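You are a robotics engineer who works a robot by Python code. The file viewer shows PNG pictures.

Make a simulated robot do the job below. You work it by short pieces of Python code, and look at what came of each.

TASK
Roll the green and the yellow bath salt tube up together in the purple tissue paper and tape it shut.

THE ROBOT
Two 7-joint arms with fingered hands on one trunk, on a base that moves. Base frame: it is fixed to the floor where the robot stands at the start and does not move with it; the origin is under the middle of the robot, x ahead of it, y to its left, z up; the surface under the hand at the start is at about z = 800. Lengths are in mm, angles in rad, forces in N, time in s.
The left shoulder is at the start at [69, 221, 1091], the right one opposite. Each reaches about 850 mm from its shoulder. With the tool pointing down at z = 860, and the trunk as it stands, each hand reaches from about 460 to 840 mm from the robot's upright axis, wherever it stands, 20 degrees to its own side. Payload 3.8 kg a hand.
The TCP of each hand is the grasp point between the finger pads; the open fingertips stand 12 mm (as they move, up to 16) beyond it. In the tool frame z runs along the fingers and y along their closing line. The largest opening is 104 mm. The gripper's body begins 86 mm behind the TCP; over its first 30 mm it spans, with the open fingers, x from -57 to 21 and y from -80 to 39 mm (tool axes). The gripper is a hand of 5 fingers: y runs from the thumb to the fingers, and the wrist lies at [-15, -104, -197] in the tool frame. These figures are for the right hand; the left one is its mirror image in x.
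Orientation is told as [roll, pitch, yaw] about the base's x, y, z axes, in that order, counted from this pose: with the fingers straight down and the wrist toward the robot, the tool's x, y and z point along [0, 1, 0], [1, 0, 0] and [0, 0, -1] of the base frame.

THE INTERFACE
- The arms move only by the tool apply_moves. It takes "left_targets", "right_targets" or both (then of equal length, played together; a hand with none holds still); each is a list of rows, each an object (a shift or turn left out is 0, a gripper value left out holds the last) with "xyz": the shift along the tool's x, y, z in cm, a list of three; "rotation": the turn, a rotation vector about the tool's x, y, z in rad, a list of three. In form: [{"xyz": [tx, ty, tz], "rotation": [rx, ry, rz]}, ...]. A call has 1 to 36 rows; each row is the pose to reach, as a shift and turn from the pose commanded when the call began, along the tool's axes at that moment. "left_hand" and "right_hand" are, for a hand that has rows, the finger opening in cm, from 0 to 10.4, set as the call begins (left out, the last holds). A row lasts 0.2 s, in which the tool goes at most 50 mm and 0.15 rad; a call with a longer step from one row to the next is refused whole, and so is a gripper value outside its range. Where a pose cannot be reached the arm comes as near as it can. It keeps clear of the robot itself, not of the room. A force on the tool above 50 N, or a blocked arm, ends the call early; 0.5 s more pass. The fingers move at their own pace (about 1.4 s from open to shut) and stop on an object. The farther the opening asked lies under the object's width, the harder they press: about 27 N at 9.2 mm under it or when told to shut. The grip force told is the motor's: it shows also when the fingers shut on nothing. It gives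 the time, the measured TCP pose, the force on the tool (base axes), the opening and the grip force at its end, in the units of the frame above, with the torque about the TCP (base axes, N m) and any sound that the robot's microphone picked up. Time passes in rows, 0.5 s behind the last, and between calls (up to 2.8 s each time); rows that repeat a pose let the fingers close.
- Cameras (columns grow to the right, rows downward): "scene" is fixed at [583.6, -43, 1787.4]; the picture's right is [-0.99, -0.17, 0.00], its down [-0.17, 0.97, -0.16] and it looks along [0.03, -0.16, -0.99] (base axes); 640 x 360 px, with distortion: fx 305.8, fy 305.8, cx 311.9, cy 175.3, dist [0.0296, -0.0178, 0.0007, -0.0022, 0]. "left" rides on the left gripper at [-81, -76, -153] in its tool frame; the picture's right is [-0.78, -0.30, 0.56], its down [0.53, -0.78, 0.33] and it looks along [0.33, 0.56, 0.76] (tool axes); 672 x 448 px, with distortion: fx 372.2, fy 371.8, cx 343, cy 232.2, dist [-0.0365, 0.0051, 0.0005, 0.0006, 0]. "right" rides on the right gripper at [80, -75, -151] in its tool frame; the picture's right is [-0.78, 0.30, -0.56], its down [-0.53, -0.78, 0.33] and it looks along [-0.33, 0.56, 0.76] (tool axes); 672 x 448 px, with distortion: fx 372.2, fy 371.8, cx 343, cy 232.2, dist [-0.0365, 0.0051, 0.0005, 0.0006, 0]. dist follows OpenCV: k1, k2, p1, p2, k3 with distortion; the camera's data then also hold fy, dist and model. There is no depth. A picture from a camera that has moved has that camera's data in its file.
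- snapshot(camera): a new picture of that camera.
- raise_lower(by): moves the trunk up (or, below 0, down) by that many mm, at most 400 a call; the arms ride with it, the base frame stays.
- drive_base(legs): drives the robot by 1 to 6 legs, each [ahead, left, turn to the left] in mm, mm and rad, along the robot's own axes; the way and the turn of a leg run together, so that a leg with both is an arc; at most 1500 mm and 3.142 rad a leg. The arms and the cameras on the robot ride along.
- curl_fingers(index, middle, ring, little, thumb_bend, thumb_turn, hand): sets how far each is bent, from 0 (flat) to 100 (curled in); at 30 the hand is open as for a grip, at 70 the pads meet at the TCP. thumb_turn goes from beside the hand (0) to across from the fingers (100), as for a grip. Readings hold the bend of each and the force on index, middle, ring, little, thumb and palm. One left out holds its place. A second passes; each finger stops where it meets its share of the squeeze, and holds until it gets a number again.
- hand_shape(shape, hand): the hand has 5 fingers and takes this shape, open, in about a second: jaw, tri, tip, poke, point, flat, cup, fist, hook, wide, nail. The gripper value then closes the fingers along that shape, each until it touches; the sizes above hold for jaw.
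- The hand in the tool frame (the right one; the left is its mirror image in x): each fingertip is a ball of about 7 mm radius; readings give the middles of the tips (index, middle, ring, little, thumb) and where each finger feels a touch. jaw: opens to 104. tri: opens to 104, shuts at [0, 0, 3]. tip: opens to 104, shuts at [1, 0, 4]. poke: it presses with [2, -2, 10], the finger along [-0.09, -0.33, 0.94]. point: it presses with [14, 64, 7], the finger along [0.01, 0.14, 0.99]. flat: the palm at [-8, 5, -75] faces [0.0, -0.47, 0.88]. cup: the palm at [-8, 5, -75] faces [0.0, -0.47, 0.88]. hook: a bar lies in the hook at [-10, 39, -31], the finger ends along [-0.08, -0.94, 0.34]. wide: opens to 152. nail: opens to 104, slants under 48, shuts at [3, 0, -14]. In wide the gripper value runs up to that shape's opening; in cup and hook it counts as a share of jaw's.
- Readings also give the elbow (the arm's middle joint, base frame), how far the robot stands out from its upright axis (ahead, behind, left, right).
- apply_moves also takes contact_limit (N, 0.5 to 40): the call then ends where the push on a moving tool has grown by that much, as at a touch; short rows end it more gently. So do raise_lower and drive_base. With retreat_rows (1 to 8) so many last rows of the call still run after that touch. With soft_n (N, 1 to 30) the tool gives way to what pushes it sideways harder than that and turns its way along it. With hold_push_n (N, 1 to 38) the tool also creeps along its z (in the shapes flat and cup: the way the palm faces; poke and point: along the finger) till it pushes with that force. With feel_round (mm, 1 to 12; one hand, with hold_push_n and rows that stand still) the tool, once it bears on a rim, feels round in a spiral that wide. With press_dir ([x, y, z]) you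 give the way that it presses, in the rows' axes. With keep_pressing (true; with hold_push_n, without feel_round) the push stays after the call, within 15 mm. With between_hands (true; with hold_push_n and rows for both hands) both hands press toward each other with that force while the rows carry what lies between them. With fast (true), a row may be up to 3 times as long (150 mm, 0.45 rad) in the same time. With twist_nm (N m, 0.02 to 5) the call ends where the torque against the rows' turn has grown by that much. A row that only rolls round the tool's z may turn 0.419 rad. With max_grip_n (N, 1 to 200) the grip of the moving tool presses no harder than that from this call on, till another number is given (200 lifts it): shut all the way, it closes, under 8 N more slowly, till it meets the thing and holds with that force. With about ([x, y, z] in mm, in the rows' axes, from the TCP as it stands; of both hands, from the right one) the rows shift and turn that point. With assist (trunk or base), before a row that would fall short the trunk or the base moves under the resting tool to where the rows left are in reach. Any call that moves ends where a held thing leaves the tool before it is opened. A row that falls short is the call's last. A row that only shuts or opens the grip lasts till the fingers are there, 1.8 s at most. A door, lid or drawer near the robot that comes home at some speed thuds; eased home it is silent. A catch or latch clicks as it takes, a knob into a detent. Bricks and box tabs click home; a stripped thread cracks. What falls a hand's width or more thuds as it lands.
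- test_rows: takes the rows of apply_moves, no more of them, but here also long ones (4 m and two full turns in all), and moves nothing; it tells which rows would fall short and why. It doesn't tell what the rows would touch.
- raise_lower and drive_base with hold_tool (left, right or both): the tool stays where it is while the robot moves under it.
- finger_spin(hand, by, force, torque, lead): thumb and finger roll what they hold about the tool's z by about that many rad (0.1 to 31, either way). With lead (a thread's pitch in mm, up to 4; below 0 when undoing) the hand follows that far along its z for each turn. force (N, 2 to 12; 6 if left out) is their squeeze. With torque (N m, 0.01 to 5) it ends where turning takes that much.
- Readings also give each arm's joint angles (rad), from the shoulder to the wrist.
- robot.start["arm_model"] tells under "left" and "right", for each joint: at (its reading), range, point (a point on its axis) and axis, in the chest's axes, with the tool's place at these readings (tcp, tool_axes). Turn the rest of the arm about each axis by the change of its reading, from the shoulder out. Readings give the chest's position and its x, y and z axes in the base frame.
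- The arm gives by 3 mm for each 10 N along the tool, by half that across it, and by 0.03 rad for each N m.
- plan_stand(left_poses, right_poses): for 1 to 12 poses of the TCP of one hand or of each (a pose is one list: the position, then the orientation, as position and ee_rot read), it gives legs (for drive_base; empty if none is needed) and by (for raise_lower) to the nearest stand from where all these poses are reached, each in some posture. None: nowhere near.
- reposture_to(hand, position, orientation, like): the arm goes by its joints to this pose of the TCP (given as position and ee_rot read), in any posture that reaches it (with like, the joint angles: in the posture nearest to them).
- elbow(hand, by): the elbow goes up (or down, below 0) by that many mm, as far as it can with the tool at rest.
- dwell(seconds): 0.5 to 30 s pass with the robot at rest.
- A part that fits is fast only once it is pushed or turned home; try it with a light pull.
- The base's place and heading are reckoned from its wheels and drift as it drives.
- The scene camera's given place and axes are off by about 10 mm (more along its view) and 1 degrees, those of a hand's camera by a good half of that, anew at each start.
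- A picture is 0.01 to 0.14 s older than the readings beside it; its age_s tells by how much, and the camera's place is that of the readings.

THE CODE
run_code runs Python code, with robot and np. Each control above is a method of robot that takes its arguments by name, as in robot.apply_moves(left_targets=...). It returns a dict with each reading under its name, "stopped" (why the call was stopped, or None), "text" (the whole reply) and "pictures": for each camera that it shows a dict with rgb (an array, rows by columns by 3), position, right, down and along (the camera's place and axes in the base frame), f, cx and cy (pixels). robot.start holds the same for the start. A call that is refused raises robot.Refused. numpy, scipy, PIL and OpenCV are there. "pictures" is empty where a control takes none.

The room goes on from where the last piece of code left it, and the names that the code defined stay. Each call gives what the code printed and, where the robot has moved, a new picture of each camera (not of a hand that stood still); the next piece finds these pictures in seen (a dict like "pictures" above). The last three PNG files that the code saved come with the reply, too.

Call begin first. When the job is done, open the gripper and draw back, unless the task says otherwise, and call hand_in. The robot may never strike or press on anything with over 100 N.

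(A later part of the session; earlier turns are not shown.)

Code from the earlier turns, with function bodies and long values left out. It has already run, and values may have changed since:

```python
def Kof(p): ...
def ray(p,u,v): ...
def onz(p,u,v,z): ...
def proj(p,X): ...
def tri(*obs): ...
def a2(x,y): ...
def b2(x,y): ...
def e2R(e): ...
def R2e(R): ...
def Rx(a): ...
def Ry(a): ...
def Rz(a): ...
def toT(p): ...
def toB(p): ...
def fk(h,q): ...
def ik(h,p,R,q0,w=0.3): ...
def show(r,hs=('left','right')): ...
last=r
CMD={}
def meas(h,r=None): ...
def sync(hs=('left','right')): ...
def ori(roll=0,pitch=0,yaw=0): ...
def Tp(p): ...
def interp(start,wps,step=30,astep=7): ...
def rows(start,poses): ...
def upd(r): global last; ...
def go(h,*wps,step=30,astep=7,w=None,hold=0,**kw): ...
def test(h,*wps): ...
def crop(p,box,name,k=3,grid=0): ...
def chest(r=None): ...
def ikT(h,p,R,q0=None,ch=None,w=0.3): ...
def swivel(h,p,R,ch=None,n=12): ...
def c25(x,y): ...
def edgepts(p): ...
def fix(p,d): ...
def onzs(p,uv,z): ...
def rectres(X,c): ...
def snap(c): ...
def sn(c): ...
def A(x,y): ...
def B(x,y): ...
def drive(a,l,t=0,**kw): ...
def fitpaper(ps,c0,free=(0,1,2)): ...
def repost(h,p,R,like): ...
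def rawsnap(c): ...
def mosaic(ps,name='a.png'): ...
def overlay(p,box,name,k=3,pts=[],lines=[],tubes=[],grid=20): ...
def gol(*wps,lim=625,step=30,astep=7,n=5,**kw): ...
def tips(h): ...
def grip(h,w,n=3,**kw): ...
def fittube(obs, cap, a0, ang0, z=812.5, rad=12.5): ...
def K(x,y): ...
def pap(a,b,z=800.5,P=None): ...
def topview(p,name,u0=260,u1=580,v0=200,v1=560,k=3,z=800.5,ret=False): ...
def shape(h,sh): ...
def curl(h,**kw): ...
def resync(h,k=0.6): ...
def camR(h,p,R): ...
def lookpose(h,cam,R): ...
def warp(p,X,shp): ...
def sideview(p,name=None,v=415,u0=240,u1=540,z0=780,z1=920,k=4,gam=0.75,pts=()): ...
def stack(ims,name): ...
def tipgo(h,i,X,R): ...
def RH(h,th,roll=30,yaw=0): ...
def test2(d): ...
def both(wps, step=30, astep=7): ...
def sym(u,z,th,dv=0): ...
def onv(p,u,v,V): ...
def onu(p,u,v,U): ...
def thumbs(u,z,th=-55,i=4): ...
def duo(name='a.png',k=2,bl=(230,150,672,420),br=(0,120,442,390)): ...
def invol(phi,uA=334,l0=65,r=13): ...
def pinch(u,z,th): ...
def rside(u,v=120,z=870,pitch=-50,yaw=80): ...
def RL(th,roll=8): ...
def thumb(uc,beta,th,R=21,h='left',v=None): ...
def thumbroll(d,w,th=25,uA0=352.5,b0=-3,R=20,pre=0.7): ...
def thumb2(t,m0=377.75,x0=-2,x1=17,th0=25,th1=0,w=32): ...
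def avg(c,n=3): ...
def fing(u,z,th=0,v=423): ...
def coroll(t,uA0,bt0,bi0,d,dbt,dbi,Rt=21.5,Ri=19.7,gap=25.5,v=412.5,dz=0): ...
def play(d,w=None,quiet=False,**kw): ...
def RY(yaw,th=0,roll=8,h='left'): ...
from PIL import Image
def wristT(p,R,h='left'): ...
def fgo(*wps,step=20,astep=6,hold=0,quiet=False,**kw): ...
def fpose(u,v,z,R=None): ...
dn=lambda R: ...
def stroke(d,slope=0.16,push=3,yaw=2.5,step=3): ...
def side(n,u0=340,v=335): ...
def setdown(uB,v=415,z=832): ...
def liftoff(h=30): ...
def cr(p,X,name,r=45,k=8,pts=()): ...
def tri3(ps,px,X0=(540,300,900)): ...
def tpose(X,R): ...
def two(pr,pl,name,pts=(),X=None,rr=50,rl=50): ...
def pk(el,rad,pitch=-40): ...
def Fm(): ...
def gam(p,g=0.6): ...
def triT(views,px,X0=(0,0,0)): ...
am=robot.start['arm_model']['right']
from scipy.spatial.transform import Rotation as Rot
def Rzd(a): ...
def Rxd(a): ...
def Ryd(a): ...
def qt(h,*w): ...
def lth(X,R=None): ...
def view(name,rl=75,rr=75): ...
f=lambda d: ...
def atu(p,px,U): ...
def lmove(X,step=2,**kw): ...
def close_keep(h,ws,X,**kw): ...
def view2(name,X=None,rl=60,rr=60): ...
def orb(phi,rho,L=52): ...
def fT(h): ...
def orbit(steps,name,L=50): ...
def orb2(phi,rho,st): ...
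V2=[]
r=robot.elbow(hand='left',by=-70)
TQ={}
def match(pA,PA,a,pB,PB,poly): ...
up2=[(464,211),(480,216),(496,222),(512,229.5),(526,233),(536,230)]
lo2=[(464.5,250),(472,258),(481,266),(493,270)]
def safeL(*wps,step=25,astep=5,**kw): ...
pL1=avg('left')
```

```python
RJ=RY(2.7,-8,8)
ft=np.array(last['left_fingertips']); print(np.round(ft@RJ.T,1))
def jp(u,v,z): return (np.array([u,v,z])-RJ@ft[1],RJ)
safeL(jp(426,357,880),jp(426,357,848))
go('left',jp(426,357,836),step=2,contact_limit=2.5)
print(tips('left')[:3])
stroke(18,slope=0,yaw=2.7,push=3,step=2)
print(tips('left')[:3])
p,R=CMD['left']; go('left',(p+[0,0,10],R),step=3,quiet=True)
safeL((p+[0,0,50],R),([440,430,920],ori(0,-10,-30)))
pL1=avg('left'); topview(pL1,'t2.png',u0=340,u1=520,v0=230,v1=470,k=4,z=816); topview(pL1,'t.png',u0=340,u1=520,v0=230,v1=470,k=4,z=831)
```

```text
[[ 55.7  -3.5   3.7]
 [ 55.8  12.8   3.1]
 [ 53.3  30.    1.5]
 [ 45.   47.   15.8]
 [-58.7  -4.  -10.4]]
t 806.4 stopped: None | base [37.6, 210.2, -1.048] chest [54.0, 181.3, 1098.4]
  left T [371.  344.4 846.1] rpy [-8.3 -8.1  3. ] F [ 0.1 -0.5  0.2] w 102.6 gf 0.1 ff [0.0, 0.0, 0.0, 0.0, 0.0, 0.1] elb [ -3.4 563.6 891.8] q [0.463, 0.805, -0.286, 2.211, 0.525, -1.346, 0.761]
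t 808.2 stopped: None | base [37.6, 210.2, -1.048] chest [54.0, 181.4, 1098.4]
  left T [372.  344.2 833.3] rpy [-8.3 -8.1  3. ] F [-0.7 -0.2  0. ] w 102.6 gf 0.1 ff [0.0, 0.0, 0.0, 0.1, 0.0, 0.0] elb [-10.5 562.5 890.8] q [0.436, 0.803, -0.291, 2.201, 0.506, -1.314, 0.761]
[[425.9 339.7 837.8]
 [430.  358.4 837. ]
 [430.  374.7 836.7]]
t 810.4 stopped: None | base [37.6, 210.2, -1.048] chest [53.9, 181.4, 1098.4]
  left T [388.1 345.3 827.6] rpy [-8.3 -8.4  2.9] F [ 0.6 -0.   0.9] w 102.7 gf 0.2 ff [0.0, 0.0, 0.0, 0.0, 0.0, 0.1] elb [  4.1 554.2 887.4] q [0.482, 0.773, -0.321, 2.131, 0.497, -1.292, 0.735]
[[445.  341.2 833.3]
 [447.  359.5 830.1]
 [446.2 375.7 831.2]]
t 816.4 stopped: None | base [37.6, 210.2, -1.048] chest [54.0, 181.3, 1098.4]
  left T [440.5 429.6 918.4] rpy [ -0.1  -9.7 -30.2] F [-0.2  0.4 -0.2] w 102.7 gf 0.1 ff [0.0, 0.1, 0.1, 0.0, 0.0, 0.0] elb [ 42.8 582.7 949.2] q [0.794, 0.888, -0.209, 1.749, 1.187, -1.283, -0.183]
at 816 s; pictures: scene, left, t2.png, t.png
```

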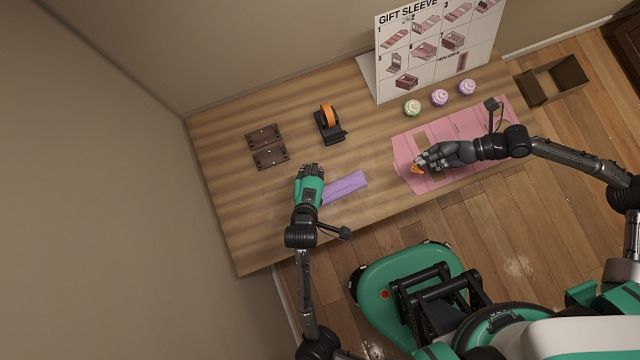

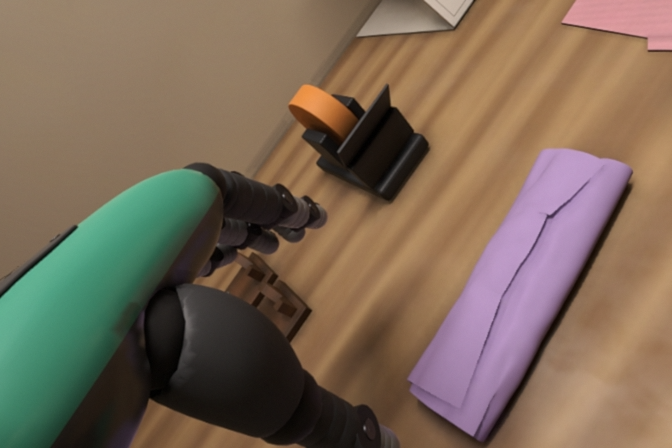

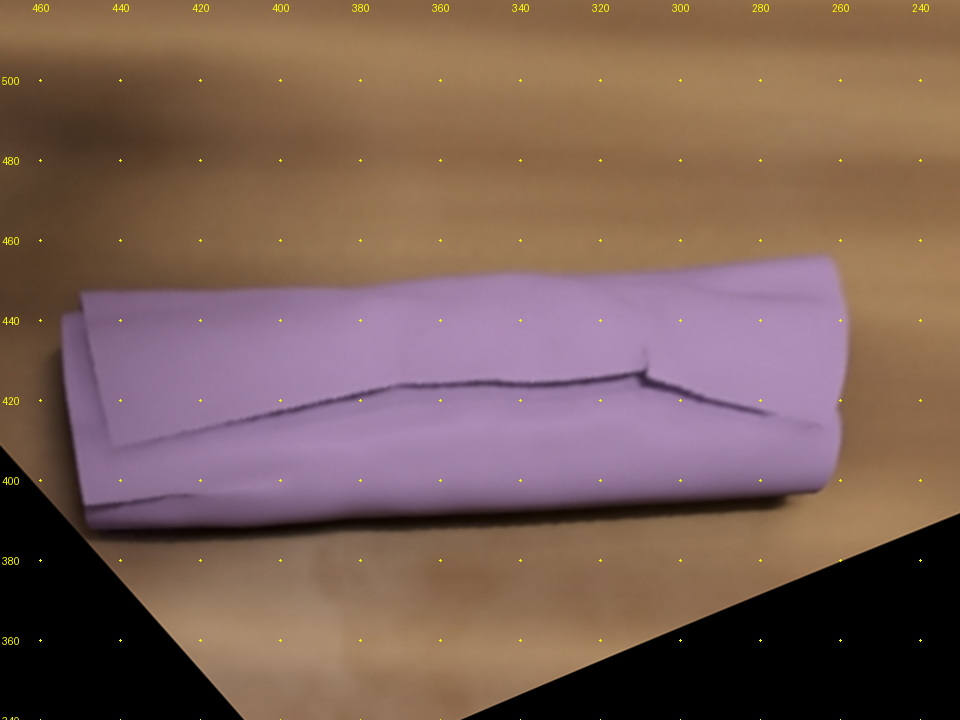

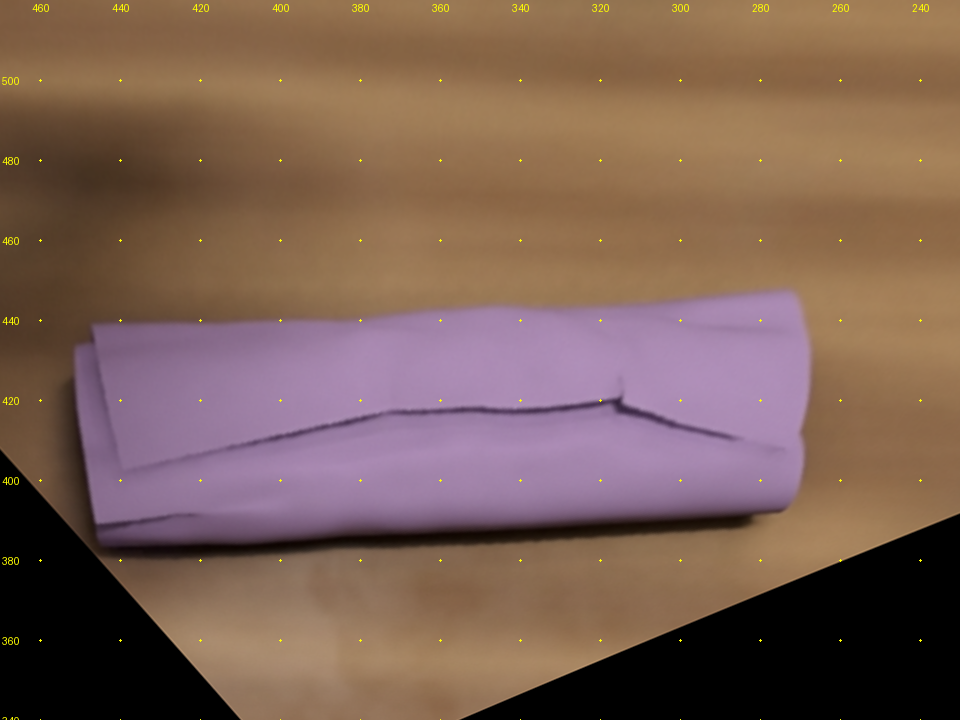

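```python
RG=RY(2.7,0,8)
safeL(([419.5,353,885],RG))
grip('left',76)
go('left',([419.5,353,838],RG),quiet=True)
go('left',([419.5,353,822],RG),step=3,contact_limit=3)
print(tips('left')[[0,1,2,4]].round(0).tolist())
for w in (64,58):
    grip('left',w,max_grip_n=3.5,quiet=True)
print(tips('left')[[0,1,2,4]].round(0).tolist())
path=[([419.5-20*t,353-53*t,822],RY(2.7-92.7*t,0,8)) for t in np.linspace(0.2,1,5)]
print(qt('left',*path))
```

```text
t 819.2 stopped: None | base [37.6, 210.2, -1.048] chest [53.7, 181.0, 1098.4]
  left T [421.1 353.9 883.9] rpy [-7.8  0.3  2.9] F [0.4 0.1 0.7] w 102.7 gf 0.1 ff [0.1, 0.0, 0.0, 0.0, 0.1, 0.0] elb [ 65.6 544.9 919.7] q [0.833, 0.73, -0.401, 1.929, 0.709, -1.529, 0.661]
t 820.6 stopped: None | base [37.6, 210.2, -1.048] chest [54.0, 181.3, 1098.4]
  left T [421.  354.4 884. ] rpy [-7.8  0.3  2.8] F [-0.9  0.1  0.9] w 77.6 gf 0.0 ff [0.1, 0.1, 0.0, 0.0, 0.1, 0.0] elb [ 65.6 544.9 919.7] q [0.833, 0.73, -0.401, 1.927, 0.709, -1.529, 0.66]
t 823.3 stopped: None | base [37.6, 210.2, -1.048] chest [54.0, 181.3, 1098.4]
  left T [420.5 352.  820.1] rpy [-7.8  0.3  2.8] F [-0.5 -0.2 -0.4] w 77.6 gf 0.0 ff [0.0, 0.0, 0.1, 0.0, 0.0, 0.0] elb [ 47.3 544.5 901.7] q [0.702, 0.731, -0.424, 1.904, 0.635, -1.382, 0.66]
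[[466.0, 348.0, 816.0], [465.0, 364.0, 815.0], [465.0, 381.0, 816.0], [374.0, 349.0, 818.0]]
[[457.0, 347.0, 816.0], [457.0, 364.0, 814.0], [456.0, 382.0, 815.0], [383.0, 350.0, 817.0]]
every row is in reach
at 826 s; pictures: scene, left
```

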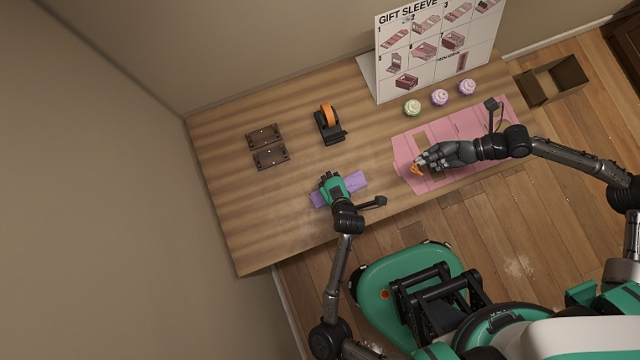

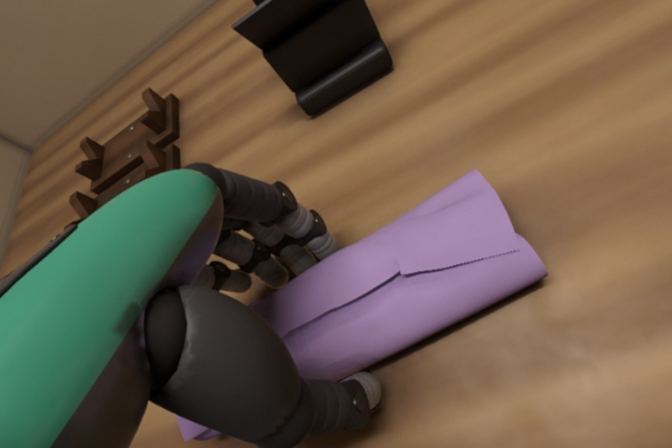

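```python
grip('left',53,max_grip_n=3.5,quiet=True); grip('left',44,max_grip_n=3.5)
print(tips('left')[[0,1,2,4]].round(0).tolist())
for i,wp in enumerate(path):
    go('left',wp,step=5,astep=2.5,quiet=(i<4))
    e=toT(last['left_elbow']); print(e.round(0),last['left_contact_force'],last['left_gripper_width'],last['left_gripper_force'],last['stopped'])
    if last['stopped'] or e[1]>640: break
```

```text
t 831.9 stopped: None | base [37.6, 210.2, -1.048] chest [54.0, 181.3, 1098.4]
  left T [421.1 353.6 821.1] rpy [-7.8  0.3  2.8] F [0.1 0.6 0. ] w 49.1 gf 3.9 ff [0.0, 0.1, 0.0, 0.1, 0.2, 0.0] elb [ 49.  546.  903.4] q [0.707, 0.73, -0.424, 1.901, 0.637, -1.384, 0.658]
[[452.0, 349.0, 818.0], [453.0, 365.0, 815.0], [449.0, 382.0, 818.0], [387.0, 351.0, 819.0]]
[ 47. 553. 911.] [0.9, 0.4, 1.1] 49.1 3.5 None
[ 60. 547. 918.] [0.1, 0.5, 2.8] 49.1 3.1 None
[ 85. 533. 926.] [0.4, -0.3, -0.5] 48.7 3.6 None
[106. 514. 932.] [0.7, -0.1, -1.1] 48.7 3.6 None
t 843.0 stopped: None | base [37.6, 210.2, -1.048] chest [54.0, 181.2, 1098.4]
  left T [401.5 301.  822. ] rpy [ -8.4   0.2 -90. ] F [ 0.2  0.3 -0.2] w 49.0 gf 3.3 ff [0.0, 0.0, 0.1, 0.1, 0.3, 0.0] elb [134.1 489.2 945.6] q [1.103, 0.522, -0.592, 1.251, 1.463, -1.709, -1.045]
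[134. 489. 946.] [0.4, 0.0, -0.2] 49.0 3.3 None
at 843 s; pictures: scene, left
```

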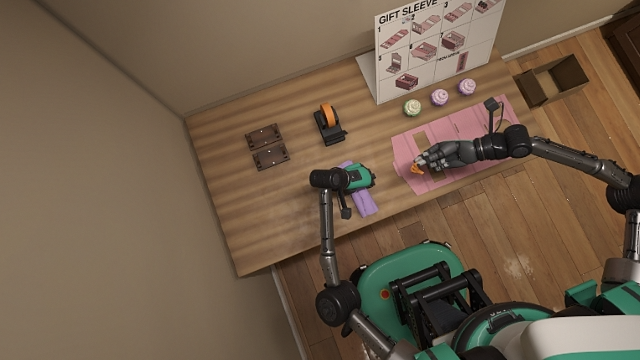

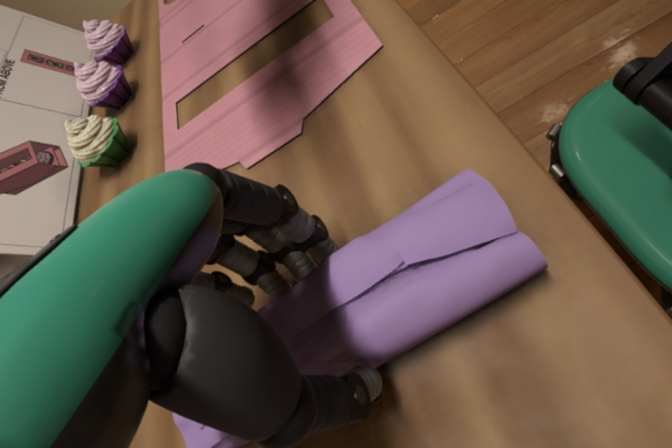

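```python
grip('left',58,quiet=True); grip('left',74,quiet=True)
p,R=CMD['left']
go('left',(p+[0,0,30],R),step=6,quiet=True)
safeL((p+[0,10,80],R),([470,340,920],ori(0,-8,-60)))
pL1=avg('left'); topview(pL1,'t2.png',u0=290,u1=520,v0=200,v1=400,k=4,z=816); topview(pL1,'t.png',u0=290,u1=520,v0=200,v1=400,k=4,z=831); print(pL1['position'])
```

```text
t 854.0 stopped: None | base [37.6, 210.2, -1.048] chest [54.0, 181.4, 1098.6]
  left T [470.7 341.  919.8] rpy [ -0.1  -7.6 -60.1] F [ 0.9  0.6 -0.3] w 74.8 gf 0.1 ff [0.1, 0.0, 0.1, 0.0, 0.1, 0.1] elb [125.1 517.  961.9] q [1.136, 0.632, -0.442, 1.379, 1.367, -1.463, -0.674]
[ 356.4  373.  1053.4]
at 854 s; pictures: scene, left, t2.png, t.png
```

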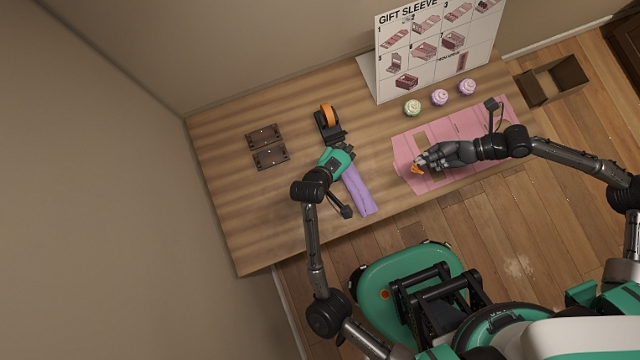

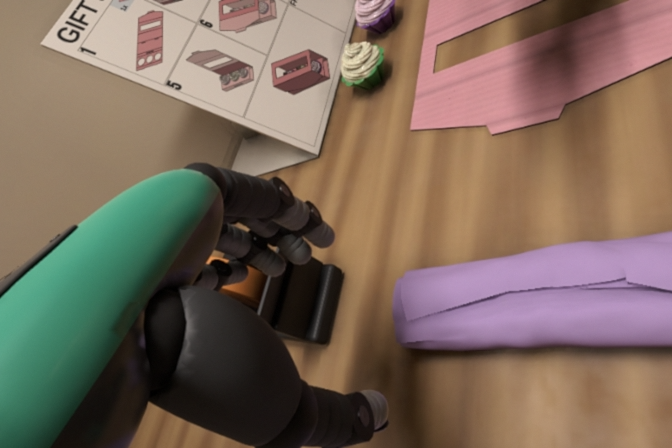

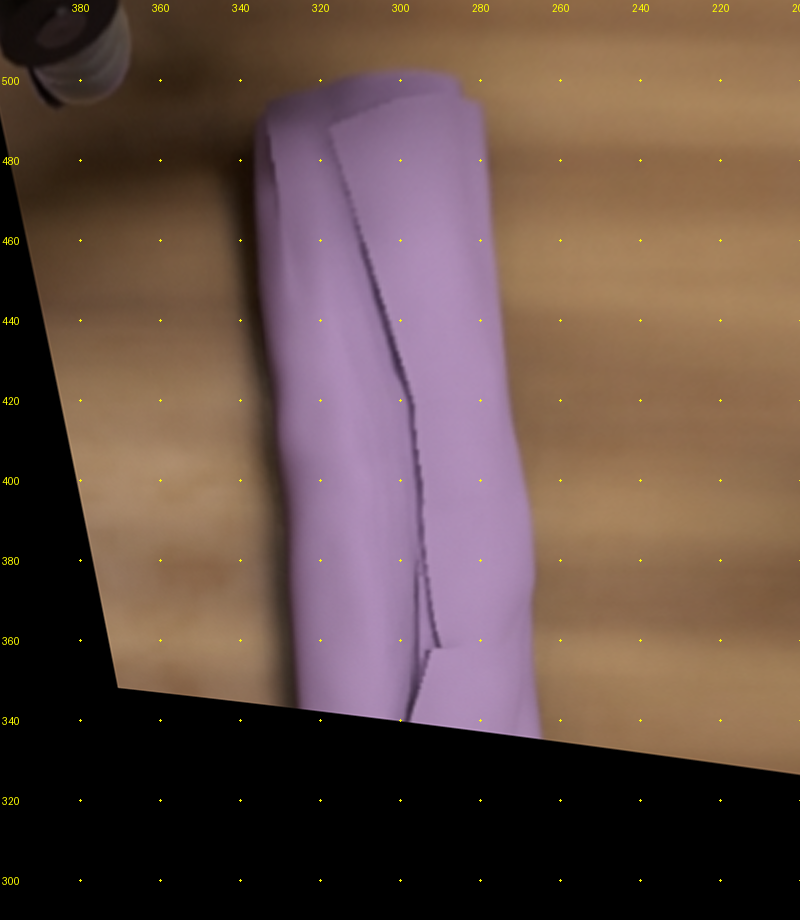

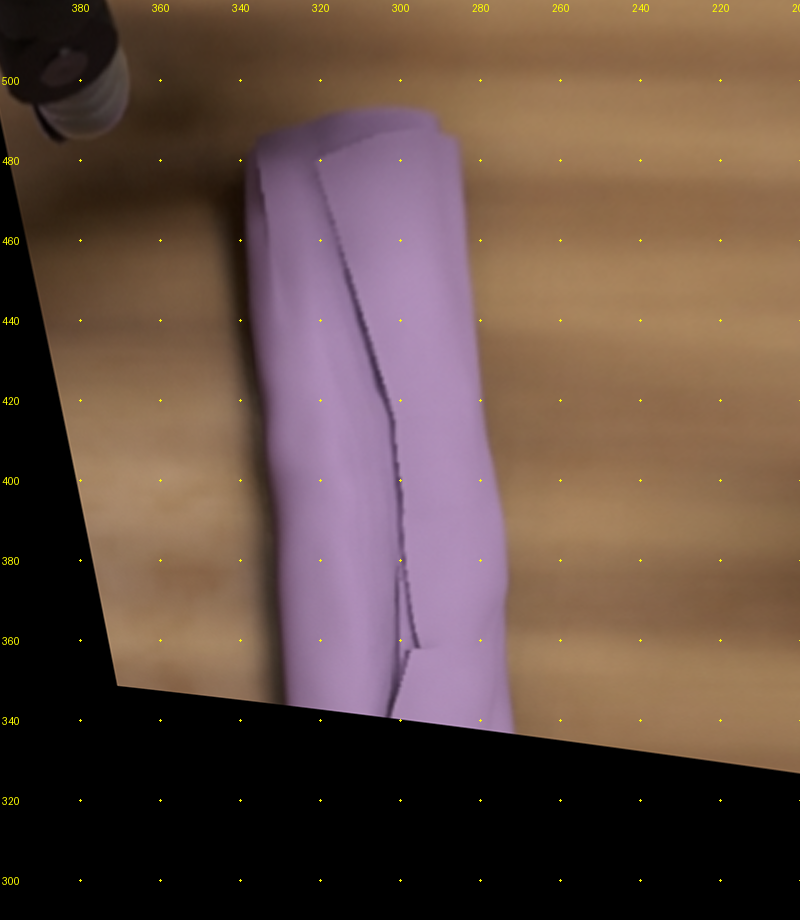

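```python
e_=np.array([-0.92,0.47,0.09]); e_/=np.linalg.norm(e_); m_=np.array([-0.32,-0.73,0.6]); m_-=e_*(m_@e_); m_/=np.linalg.norm(m_)
MM=np.column_stack([np.cross(m_,-e_),m_,-e_])
print(np.round(MM,2)); print(am['range'])
PC=np.array([400,170,1010.])
for (roll,pit,yaw) in [(0,-70,-65),(0,-70,-45),(0,-85,-55),(0,-60,-30),(25,-70,-55),(-25,-70,-55),(-25,-70,-30),(25,-70,-30)]:
    RLx=ori(0,pit,yaw); RLx=RLx@Rot.from_euler('z',roll,degrees=True).as_matrix()
    RRx=RLx@MM.T
    a=np.degrees(Rot.from_matrix(RRx@CMD['right'][1].T).magnitude())
    print((roll,pit,yaw),'wristR',np.round(RRx@[-15,-104,-197]),'wristL',np.round(RLx@[15,-104,-197]),round(a),qt('right',(PC,RRx))[:150])
```

```text
[[ 0.3 -0.3  0.9]
 [ 0.5 -0.7 -0.5]
 [ 0.8  0.6 -0.1]]
[[-1.15192, 2.96706], [-0.40143, 2.56563], [-2.56563, 2.56563], [0.03491, 2.51327], [-2.86234, 2.86234], [-2.00713, 2.00713], [-3.00197, 3.00197]]
(0, -70, -65) wristR [-179. -122.  -52.] wristL [-80. 206. -30.] 86 every row is in reach
(0, -70, -45) wristR [-127. -176.  -52.] wristL [-145.  167.  -30.] 77 every row is in reach
(0, -85, -55) wristR [-148. -162.  -42.] wristL [-105.  177.  -86.] 68 every row is in reach
(0, -60, -30) wristR [ -85. -198.  -58.] wristL [-185.  124.    8.] 84 every row is in reach
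(25, -70, -55) wristR [-143. -107. -134.] wristL [-76. 209. -15.] 88 every row is in reach
(-25, -70, -55) wristR [-133. -175.   36.] wristL [-151.  162.  -27.] 80 every row is in reach
(-25, -70, -30) wristR [ -47. -215.   36.] wristL [-205.   83.  -27.] 70 every row is in reach
(25, -70, -30) wristR [ -85. -157. -134.] wristL [-158.  157.  -15.] 84 every row is in reach
at 854 s; pictures: scene
```

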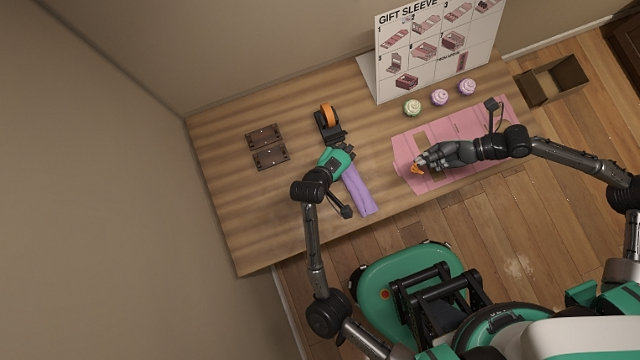

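```python
RLx=ori(0,-68,-55); RRx=RLx@MM.T
PC=np.array([400,170,1010.])
go('right',(PC,RRx),step=15,astep=5)
safeL(([430,340,960],ori(0,-35,-55)))
shape('left','tip'); grip('left',40,quiet=True)
P=meas('right'); O=P[0]+P[1]@np.array([-29.5,-7,9.]); eT=P[1]@e_; mT=P[1]@m_; wT=np.cross(eT,mT)
lt=np.array(last['left_fingertips'][4]); print(lt,last['left_fingertips'][0])
def bpose(e,m,w,R=None):
    R=RLx if R is None else R
    return (O+e*eT+m*mT+w*wT-R@np.array(last['left_fingertips'][4]),R)
safeL(bpose(70,-27,8))
pa=avg('left'); 
go('left',bpose(45,-27,8),step=8)
pb=avg('left')
for nm,p in (('a0.png',pa),('a1.png',pb)):
    cr(gam(p,0.7),O+5*eT-5*mT+8*wT,nm,r=55,k=8,pts=[P[0]+P[1]@TQ[k] for k in TQ])
```

```text
t 858.0 stopped: None | base [37.6, 210.2, -1.048] chest [53.9, 181.3, 1098.6]
  right T [ 400.5  171.1 1009.2] rpy [-132.9   30.6   89. ] F [ 0.1  0.2 -0.3] w 0.4 gf 8.4 ff [0.1, 0.1, 0.1, 0.1, 0.1, 0.0] elb [  76.7 -263.6  933.9] q [0.99, 0.745, -1.124, 2.039, 2.346, 0.197, 2.473]
t 860.4 stopped: None | base [37.6, 210.2, -1.048] chest [54.0, 181.6, 1098.6]
  left T [430.9 341.1 958.7] rpy [ -0.1 -34.7 -54.7] F [ 0.5  0.7 -0.3] w 74.8 gf 0.1 ff [0.0, 0.0, 0.0, 0.0, 0.0, 0.1] elb [ 45.  549.  905.1] q [0.681, 0.707, -0.051, 1.751, 1.592, -1.147, -0.689]
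left tip [32.0, 90.0, 92.0, 93.0, 35.0, 98.0] [[-0.8, 55.4, 3.0], [8.6, -4.6, -41.8], [24.2, -7.9, -49.8], [37.1, -9.2, -57.5], [-0.6, -58.7, 0.9]]
[ -0.1 -28.1   3.1] [-0.7, 27.0, 3.4]
t 866.1 stopped: None | base [37.5, 210.2, -1.048] chest [53.6, 181.4, 1098.4]
  left T [ 354.9  238.1 1065.2] rpy [ -0.3 -67.9 -54.6] F [ 0.4  0.3 -0.4] w 40.8 gf 0.0 ff [0.1, 0.0, 0.0, 0.0, 0.0, 0.1] elb [-11.8 482.8 833.5] q [0.387, 0.431, 0.073, 2.196, 1.644, -0.763, -0.71]
t 867.4 stopped: None | base [37.6, 210.2, -1.048] chest [54.0, 181.4, 1098.4]
  left T [ 369.2  219.7 1054.5] rpy [ -0.3 -67.9 -54.5] F [ 0.1  0.1 -0.1] w 40.8 gf 0.1 ff [0.0, 0.1, 0.1, 0.0, 0.0, 0.0] elb [  0.5 477.2 831.5] q [0.421, 0.403, 0.002, 2.152, 1.604, -0.733, -0.733]
at 867 s; pictures: scene, right, left, a0.png, a1.png
```

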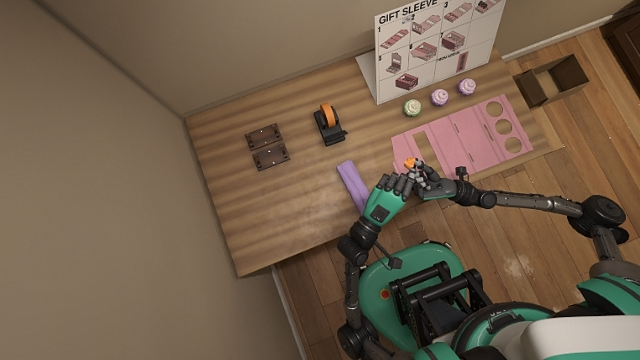

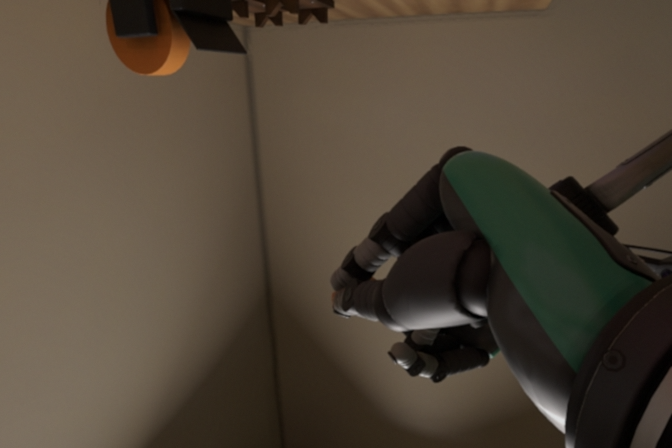

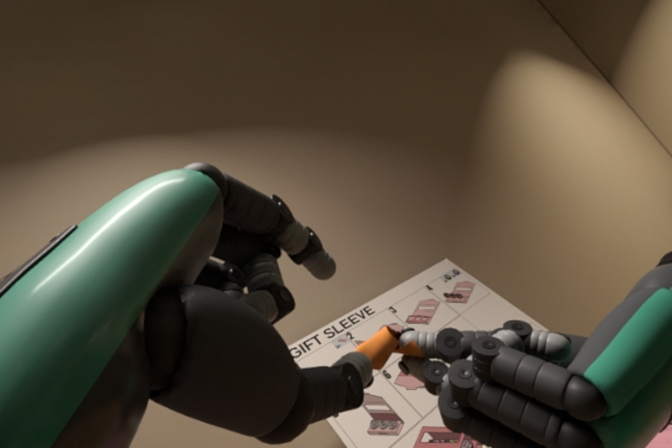

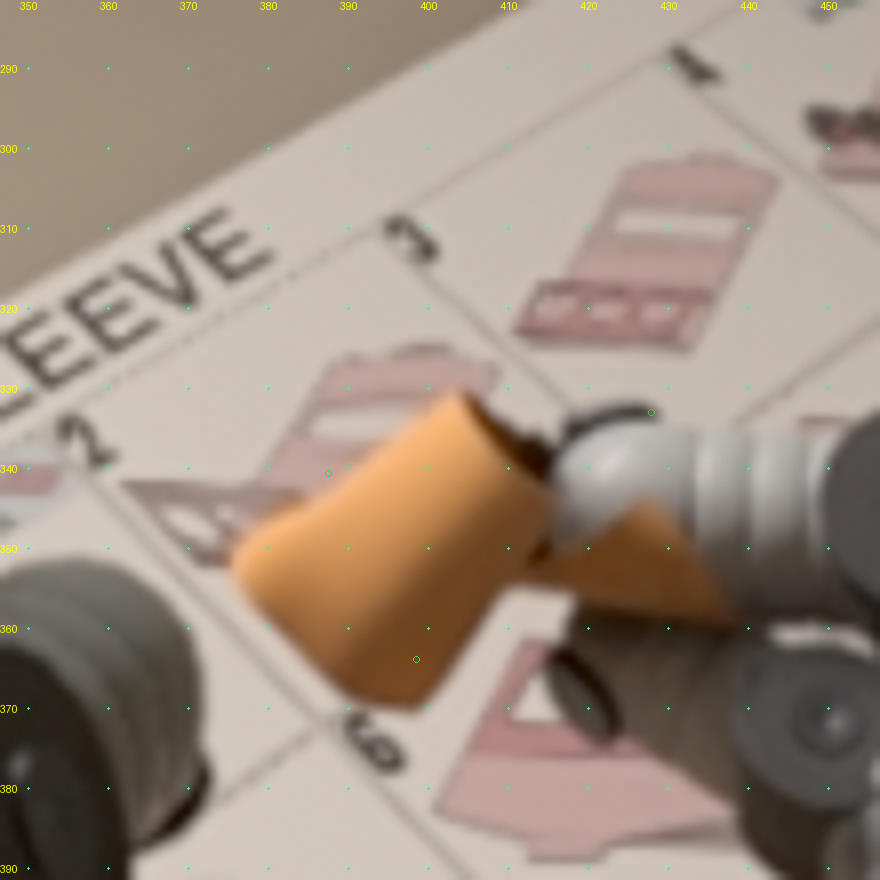

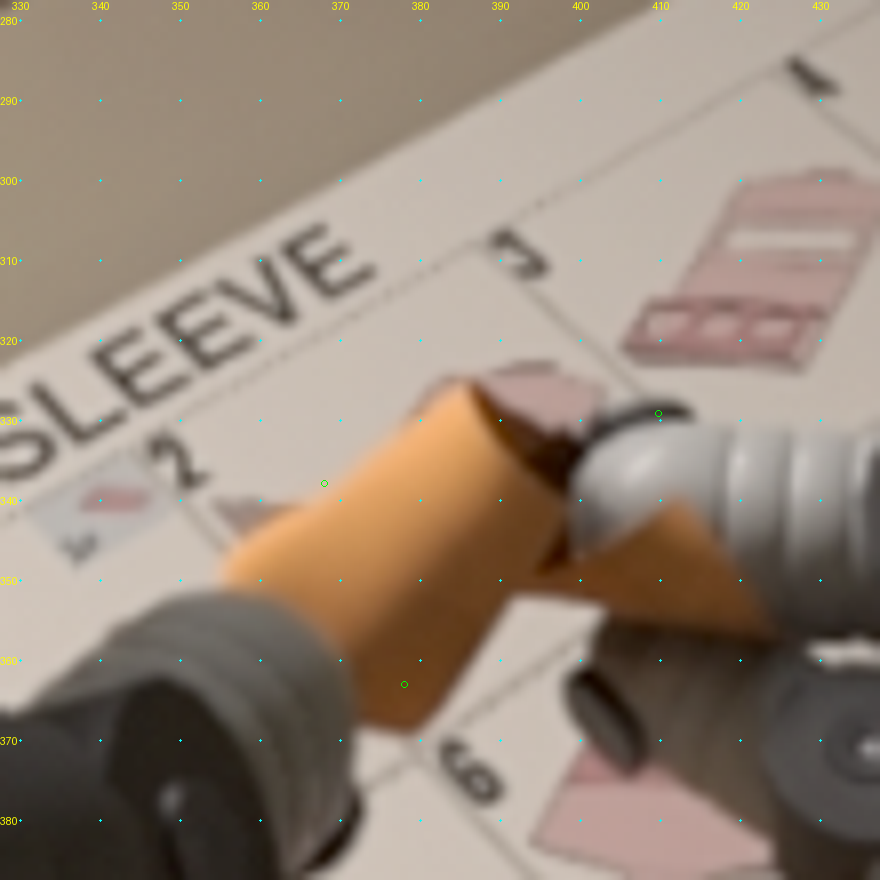

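```python
P=meas('right')
go('left',bpose(75,-20,15),step=10,quiet=True)
R3=ori(0,-45,-85)
safeL((O+np.array([40,85,30]),R3))
pc=avg('left'); 
cr(gam(pc,0.7),O+5*eT-5*mT+8*wT,'a0.png',r=55,k=8,pts=[P[0]+P[1]@TQ[k] for k in TQ]+list(tips('right')[[0,4]]))
R4=ori(0,-85,-25)
safeL((O+np.array([-50,75,-10]),ori(0,-70,-50)),(O+np.array([-60,70,-25]),R4))
pd_=avg('left'); 
cr(gam(pd_,0.7),O+5*eT-5*mT+8*wT,'a1.png',r=55,k=8,pts=[P[0]+P[1]@TQ[k] for k in TQ]+list(tips('right')[[0,4]]));
```

```text
t 872.1 stopped: None | base [37.6, 210.2, -1.048] chest [54.0, 181.4, 1098.4]
  left T [ 428.2  264.4 1065.5] rpy [ -0.7 -45.  -84.6] F [ 0.5 -0.1  0.6] w 40.8 gf 0.1 ff [0.1, 0.0, 0.0, 0.0, 0.0, 0.0] elb [142.1 489.7 958.8] q [1.159, 0.49, -0.222, 1.319, 1.93, -1.504, -0.922]
t 877.5 stopped: None | base [37.6, 210.2, -1.048] chest [53.4, 181.3, 1098.4]
  left T [ 327.2  248.6 1010.8] rpy [ -0.2 -84.6 -24.5] F [ 0.6 -0.7 -0.2] w 40.8 gf 0.1 ff [0.0, 0.1, 0.1, 0.1, 0.1, 0.0] elb [-158.1  360.7  806.2] q [-0.141, 0.003, -0.03, 2.388, 1.901, -0.354, -1.714]
at 878 s; pictures: scene, left, a0.png, a1.png
```

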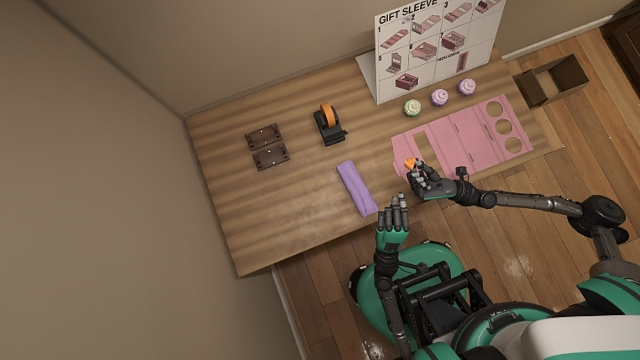

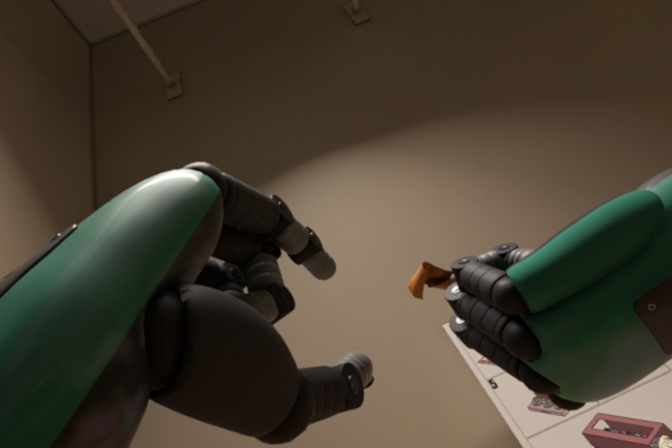

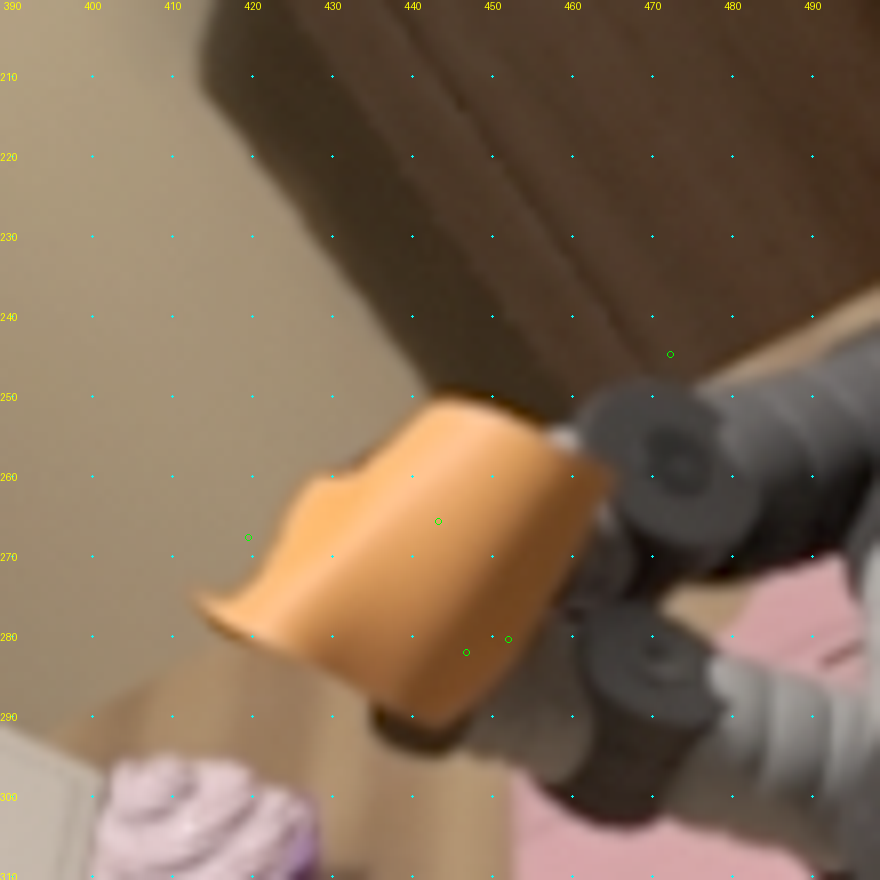

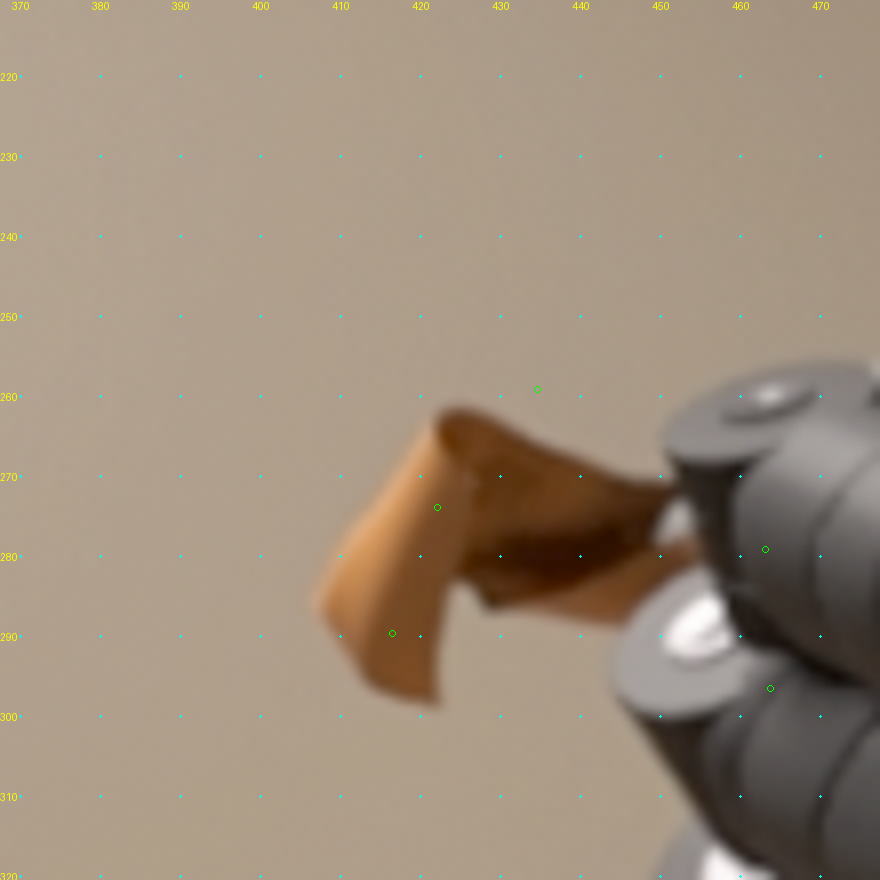

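```python
ps4=[pa,pb,pc,pd_]
HK={}
for k,px in {'E1':[(416.5,343),(399.5,339.5),(466,260),(427,270)],'E2':[(399,370.5),(380,369),(443.5,291.5),(422.5,298.5)],'A1':[(404,330.5),(386,325),(445,250),(423,262)],'A2':[(375.5,352),(355,349),(421,280),(406.5,286)]}.items():
    X,res=tri3(ps4,px,X0=O); HK[k]=X; d=X-O; print(k,X,'emw',np.round([d@eT,d@mT,d@wT],1),res)
for nm,X in zip(('idx','thumb'),tips('right')[[0,4]]):
    d=X-O; print(nm,np.round([d@eT,d@mT,d@wT],1))
for nm,x in {'idxDIP':(2,14,-9),'midPIP':(-9,33,-33),'ringPIP':(-27,33,-36),'litPIP':(-43,28,-45)}.items():
    d=P[0]+P[1]@np.array(x)-O; print(nm,np.round([d@eT,d@mT,d@wT],1))
```

```text
E1 [ 378.4  189.9 1027.7] emw [  8.8 -13.4  -0.1] [ 0.7  0.9 -1.3  1.5 -0.5 -2.9  0.7  0.1]
E2 [ 399.9  196.5 1018. ] emw [ -1.3 -19.8  21.4] [-0.4  0.1 -1.1  1.3  0.3 -1.3  1.3 -0.3]
A1 [ 386.4  187.2 1037.2] emw [ 6.  -2.1  5. ] [ 0.2 -0.1 -1.2  1.4  0.3 -0.2  1.  -1.4]
A2 [ 406.2  200.8 1033.5] emw [ 4.5 -5.4 29. ] [ 0.   0.8 -0.7  2.  -0.2 -0.7  1.  -2.6]
idx [-25.5 -19.5  10.3]
thumb [-23.3  -9.8   4.7]
idxDIP [-20.  -36.1   6.9]
midPIP [ -3.7 -61.   -6.3]
ringPIP [ 12.  -57.1 -14.7]
litPIP [ 23.2 -53.8 -29.7]
at 878 s; pictures: none, as the robot has not moved
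```

```python
RLy=ori(0,-76,-55)
def bw(e,m,w): return O+e*eT+m*mT+w*wT
def emw(X): d=np.array(X)-O; return np.round([d@eT,d@mT,d@wT],1)
safeL(bpose(55,-35,11,RLy))
go('left',bpose(25,-31,11,RLy),step=6,quiet=True)
print(emw(tips('left')[4]))
def lv(name,X=None,r=50):
    cr(gam(avg('left',2),0.7),tips('left')[4]+6*mT if X is None else X,name,r=r,k=400//r,pts=[tips('left')[4]]+[HK['E1'],HK['E2']])
lv('a0.png')
lmove(bw(8,-30,11),step=2.5,contact_limit=3); print(emw(tips('left')[4])); lv('a1.png')
lmove(bw(-4.5,-28,11),step=2,contact_limit=3); print(emw(tips('left')[4]),last['left_contact_force'],last['stopped']); lv('a2.png')
```

```text
t 880.5 stopped: None | base [37.6, 210.2, -1.048] chest [53.1, 182.2, 1096.7]
  left T [ 363.4  234.9 1052.2] rpy [ -1.5 -75.7 -53.7] F [0.3 0.9 0.1] w 40.8 gf 0.0 ff [0.0, 0.1, 0.0, 0.0, 0.0, 0.1] elb [-25.9 511.8 846.8] q [0.33, 0.55, -0.033, 2.129, 2.068, -0.541, -1.121]
[ 23.7 -32.7  10.5]
[  7.5 -28.1  12.5]
[ -4.7 -29.2  10.8] [0.0, -0.4, 0.2] None
at 886 s; pictures: scene, left, a0.png, a1.png, a2.png
```

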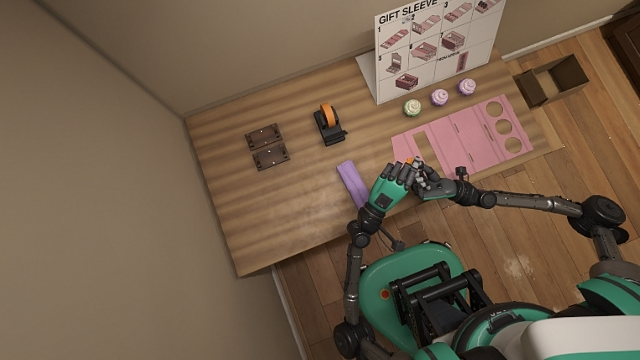

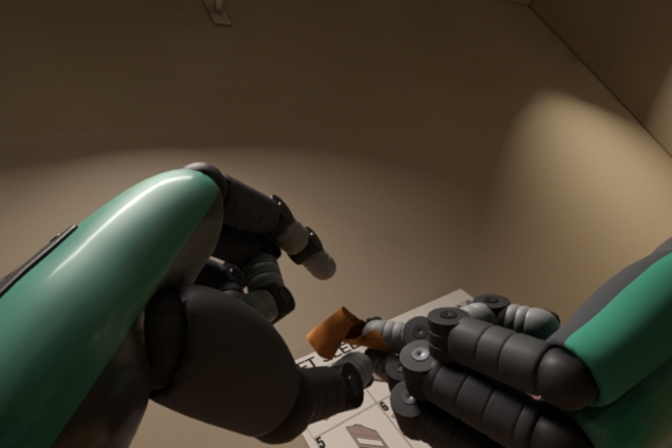

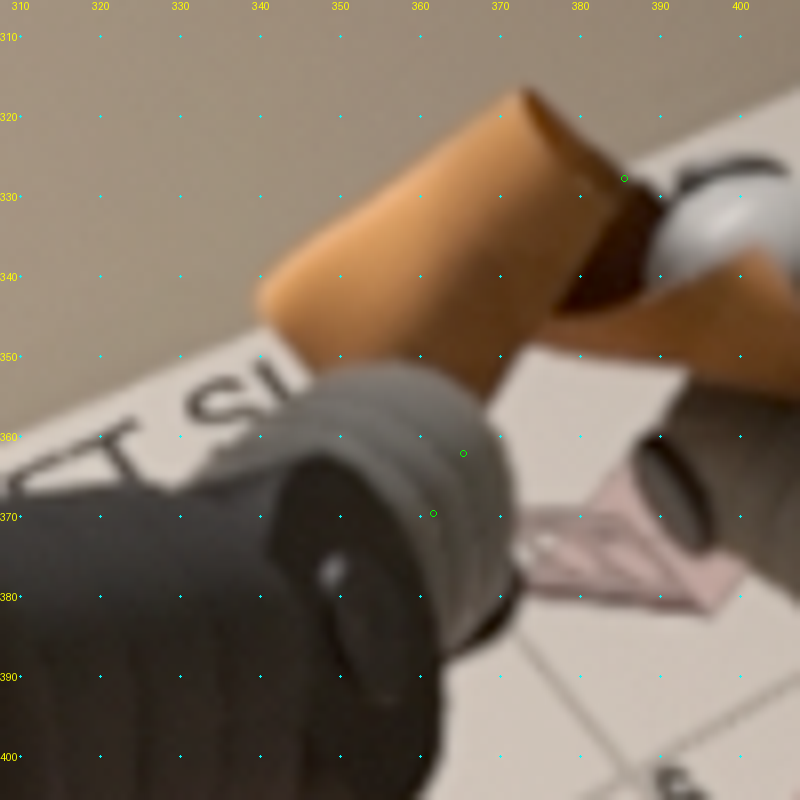

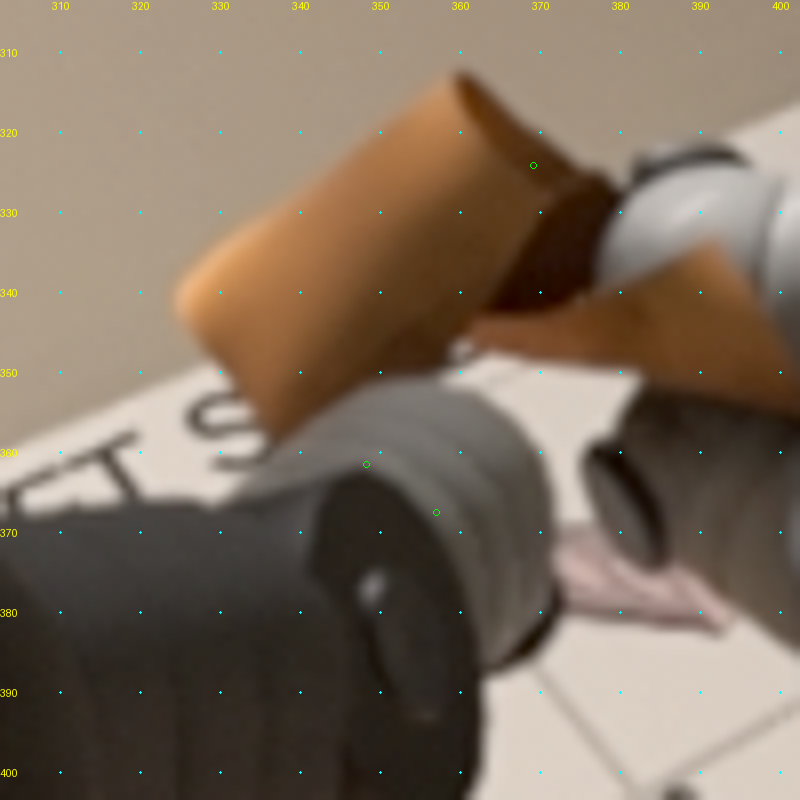

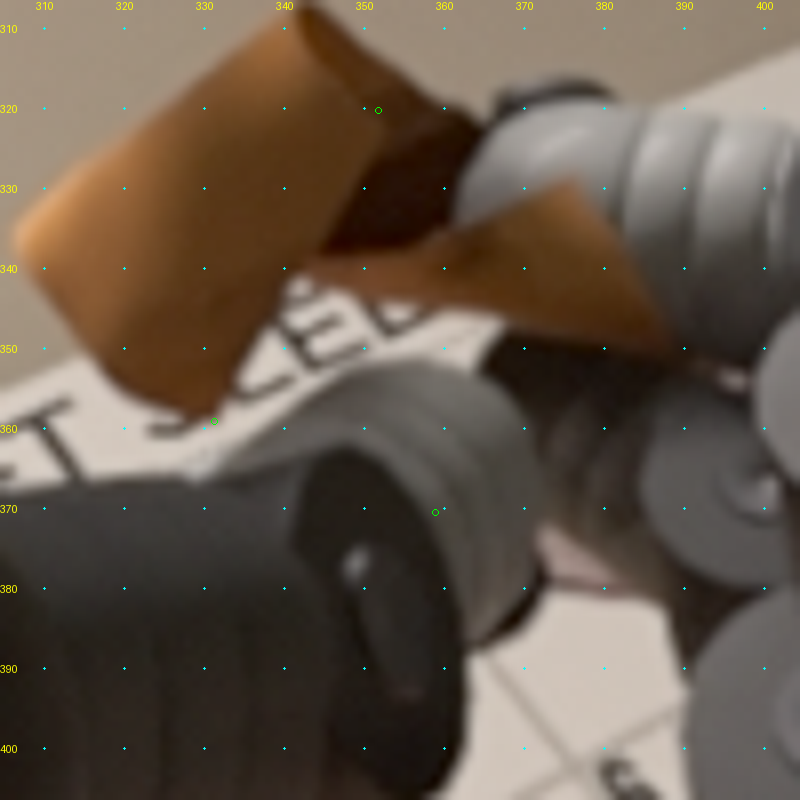

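```python
print(meas('left'),meas('right'))
print(CMD['left'][0],CMD['right'][0])
print('O',O,eT,mT,wT,HK)
print(emw(tips('left')[4]),emw(tips('left')[0]),emw(tips('right')[4]),emw(tips('right')[0]))
pl,pr=view2('a.png')
lv('b.png')
Image.fromarray(gam(pl)['rgb']).resize((1344,896)).save('c.png')
```

```text
(array([ 393.5,  187.7, 1036. ]), array([[ 0.8,  0.1,  0.6],
       [ 0.6, -0.2, -0.8],
       [-0. ,  1. , -0.2]])) (array([ 400.9,  171.9, 1009.6]), array([[ 0.7,  0. ,  0.7],
       [-0.4,  0.9,  0.3],
       [-0.6, -0.5,  0.6]]))
[ 391.7  188.4 1037.8] [ 400.  170. 1010.]
O [ 386.   179.1 1036.9] [-0.5  0.8  0.4] [ 0.2 -0.3  0.9] [ 0.8  0.6 -0. ] {'E1': array([ 378.4,  189.9, 1027.7]), 'E2': array([ 399.9,  196.5, 1018. ]), 'A1': array([ 386.4,  187.2, 1037.2]), 'A2': array([ 406.2,  200.8, 1033.5])}
[ -4.7 -29.2  10.8] [ 2.5 25.4 10.4] [-22.9  -9.2   5.4] [-25.  -18.9  11. ]
at 886 s; pictures: a.png, b.png, c.png
```

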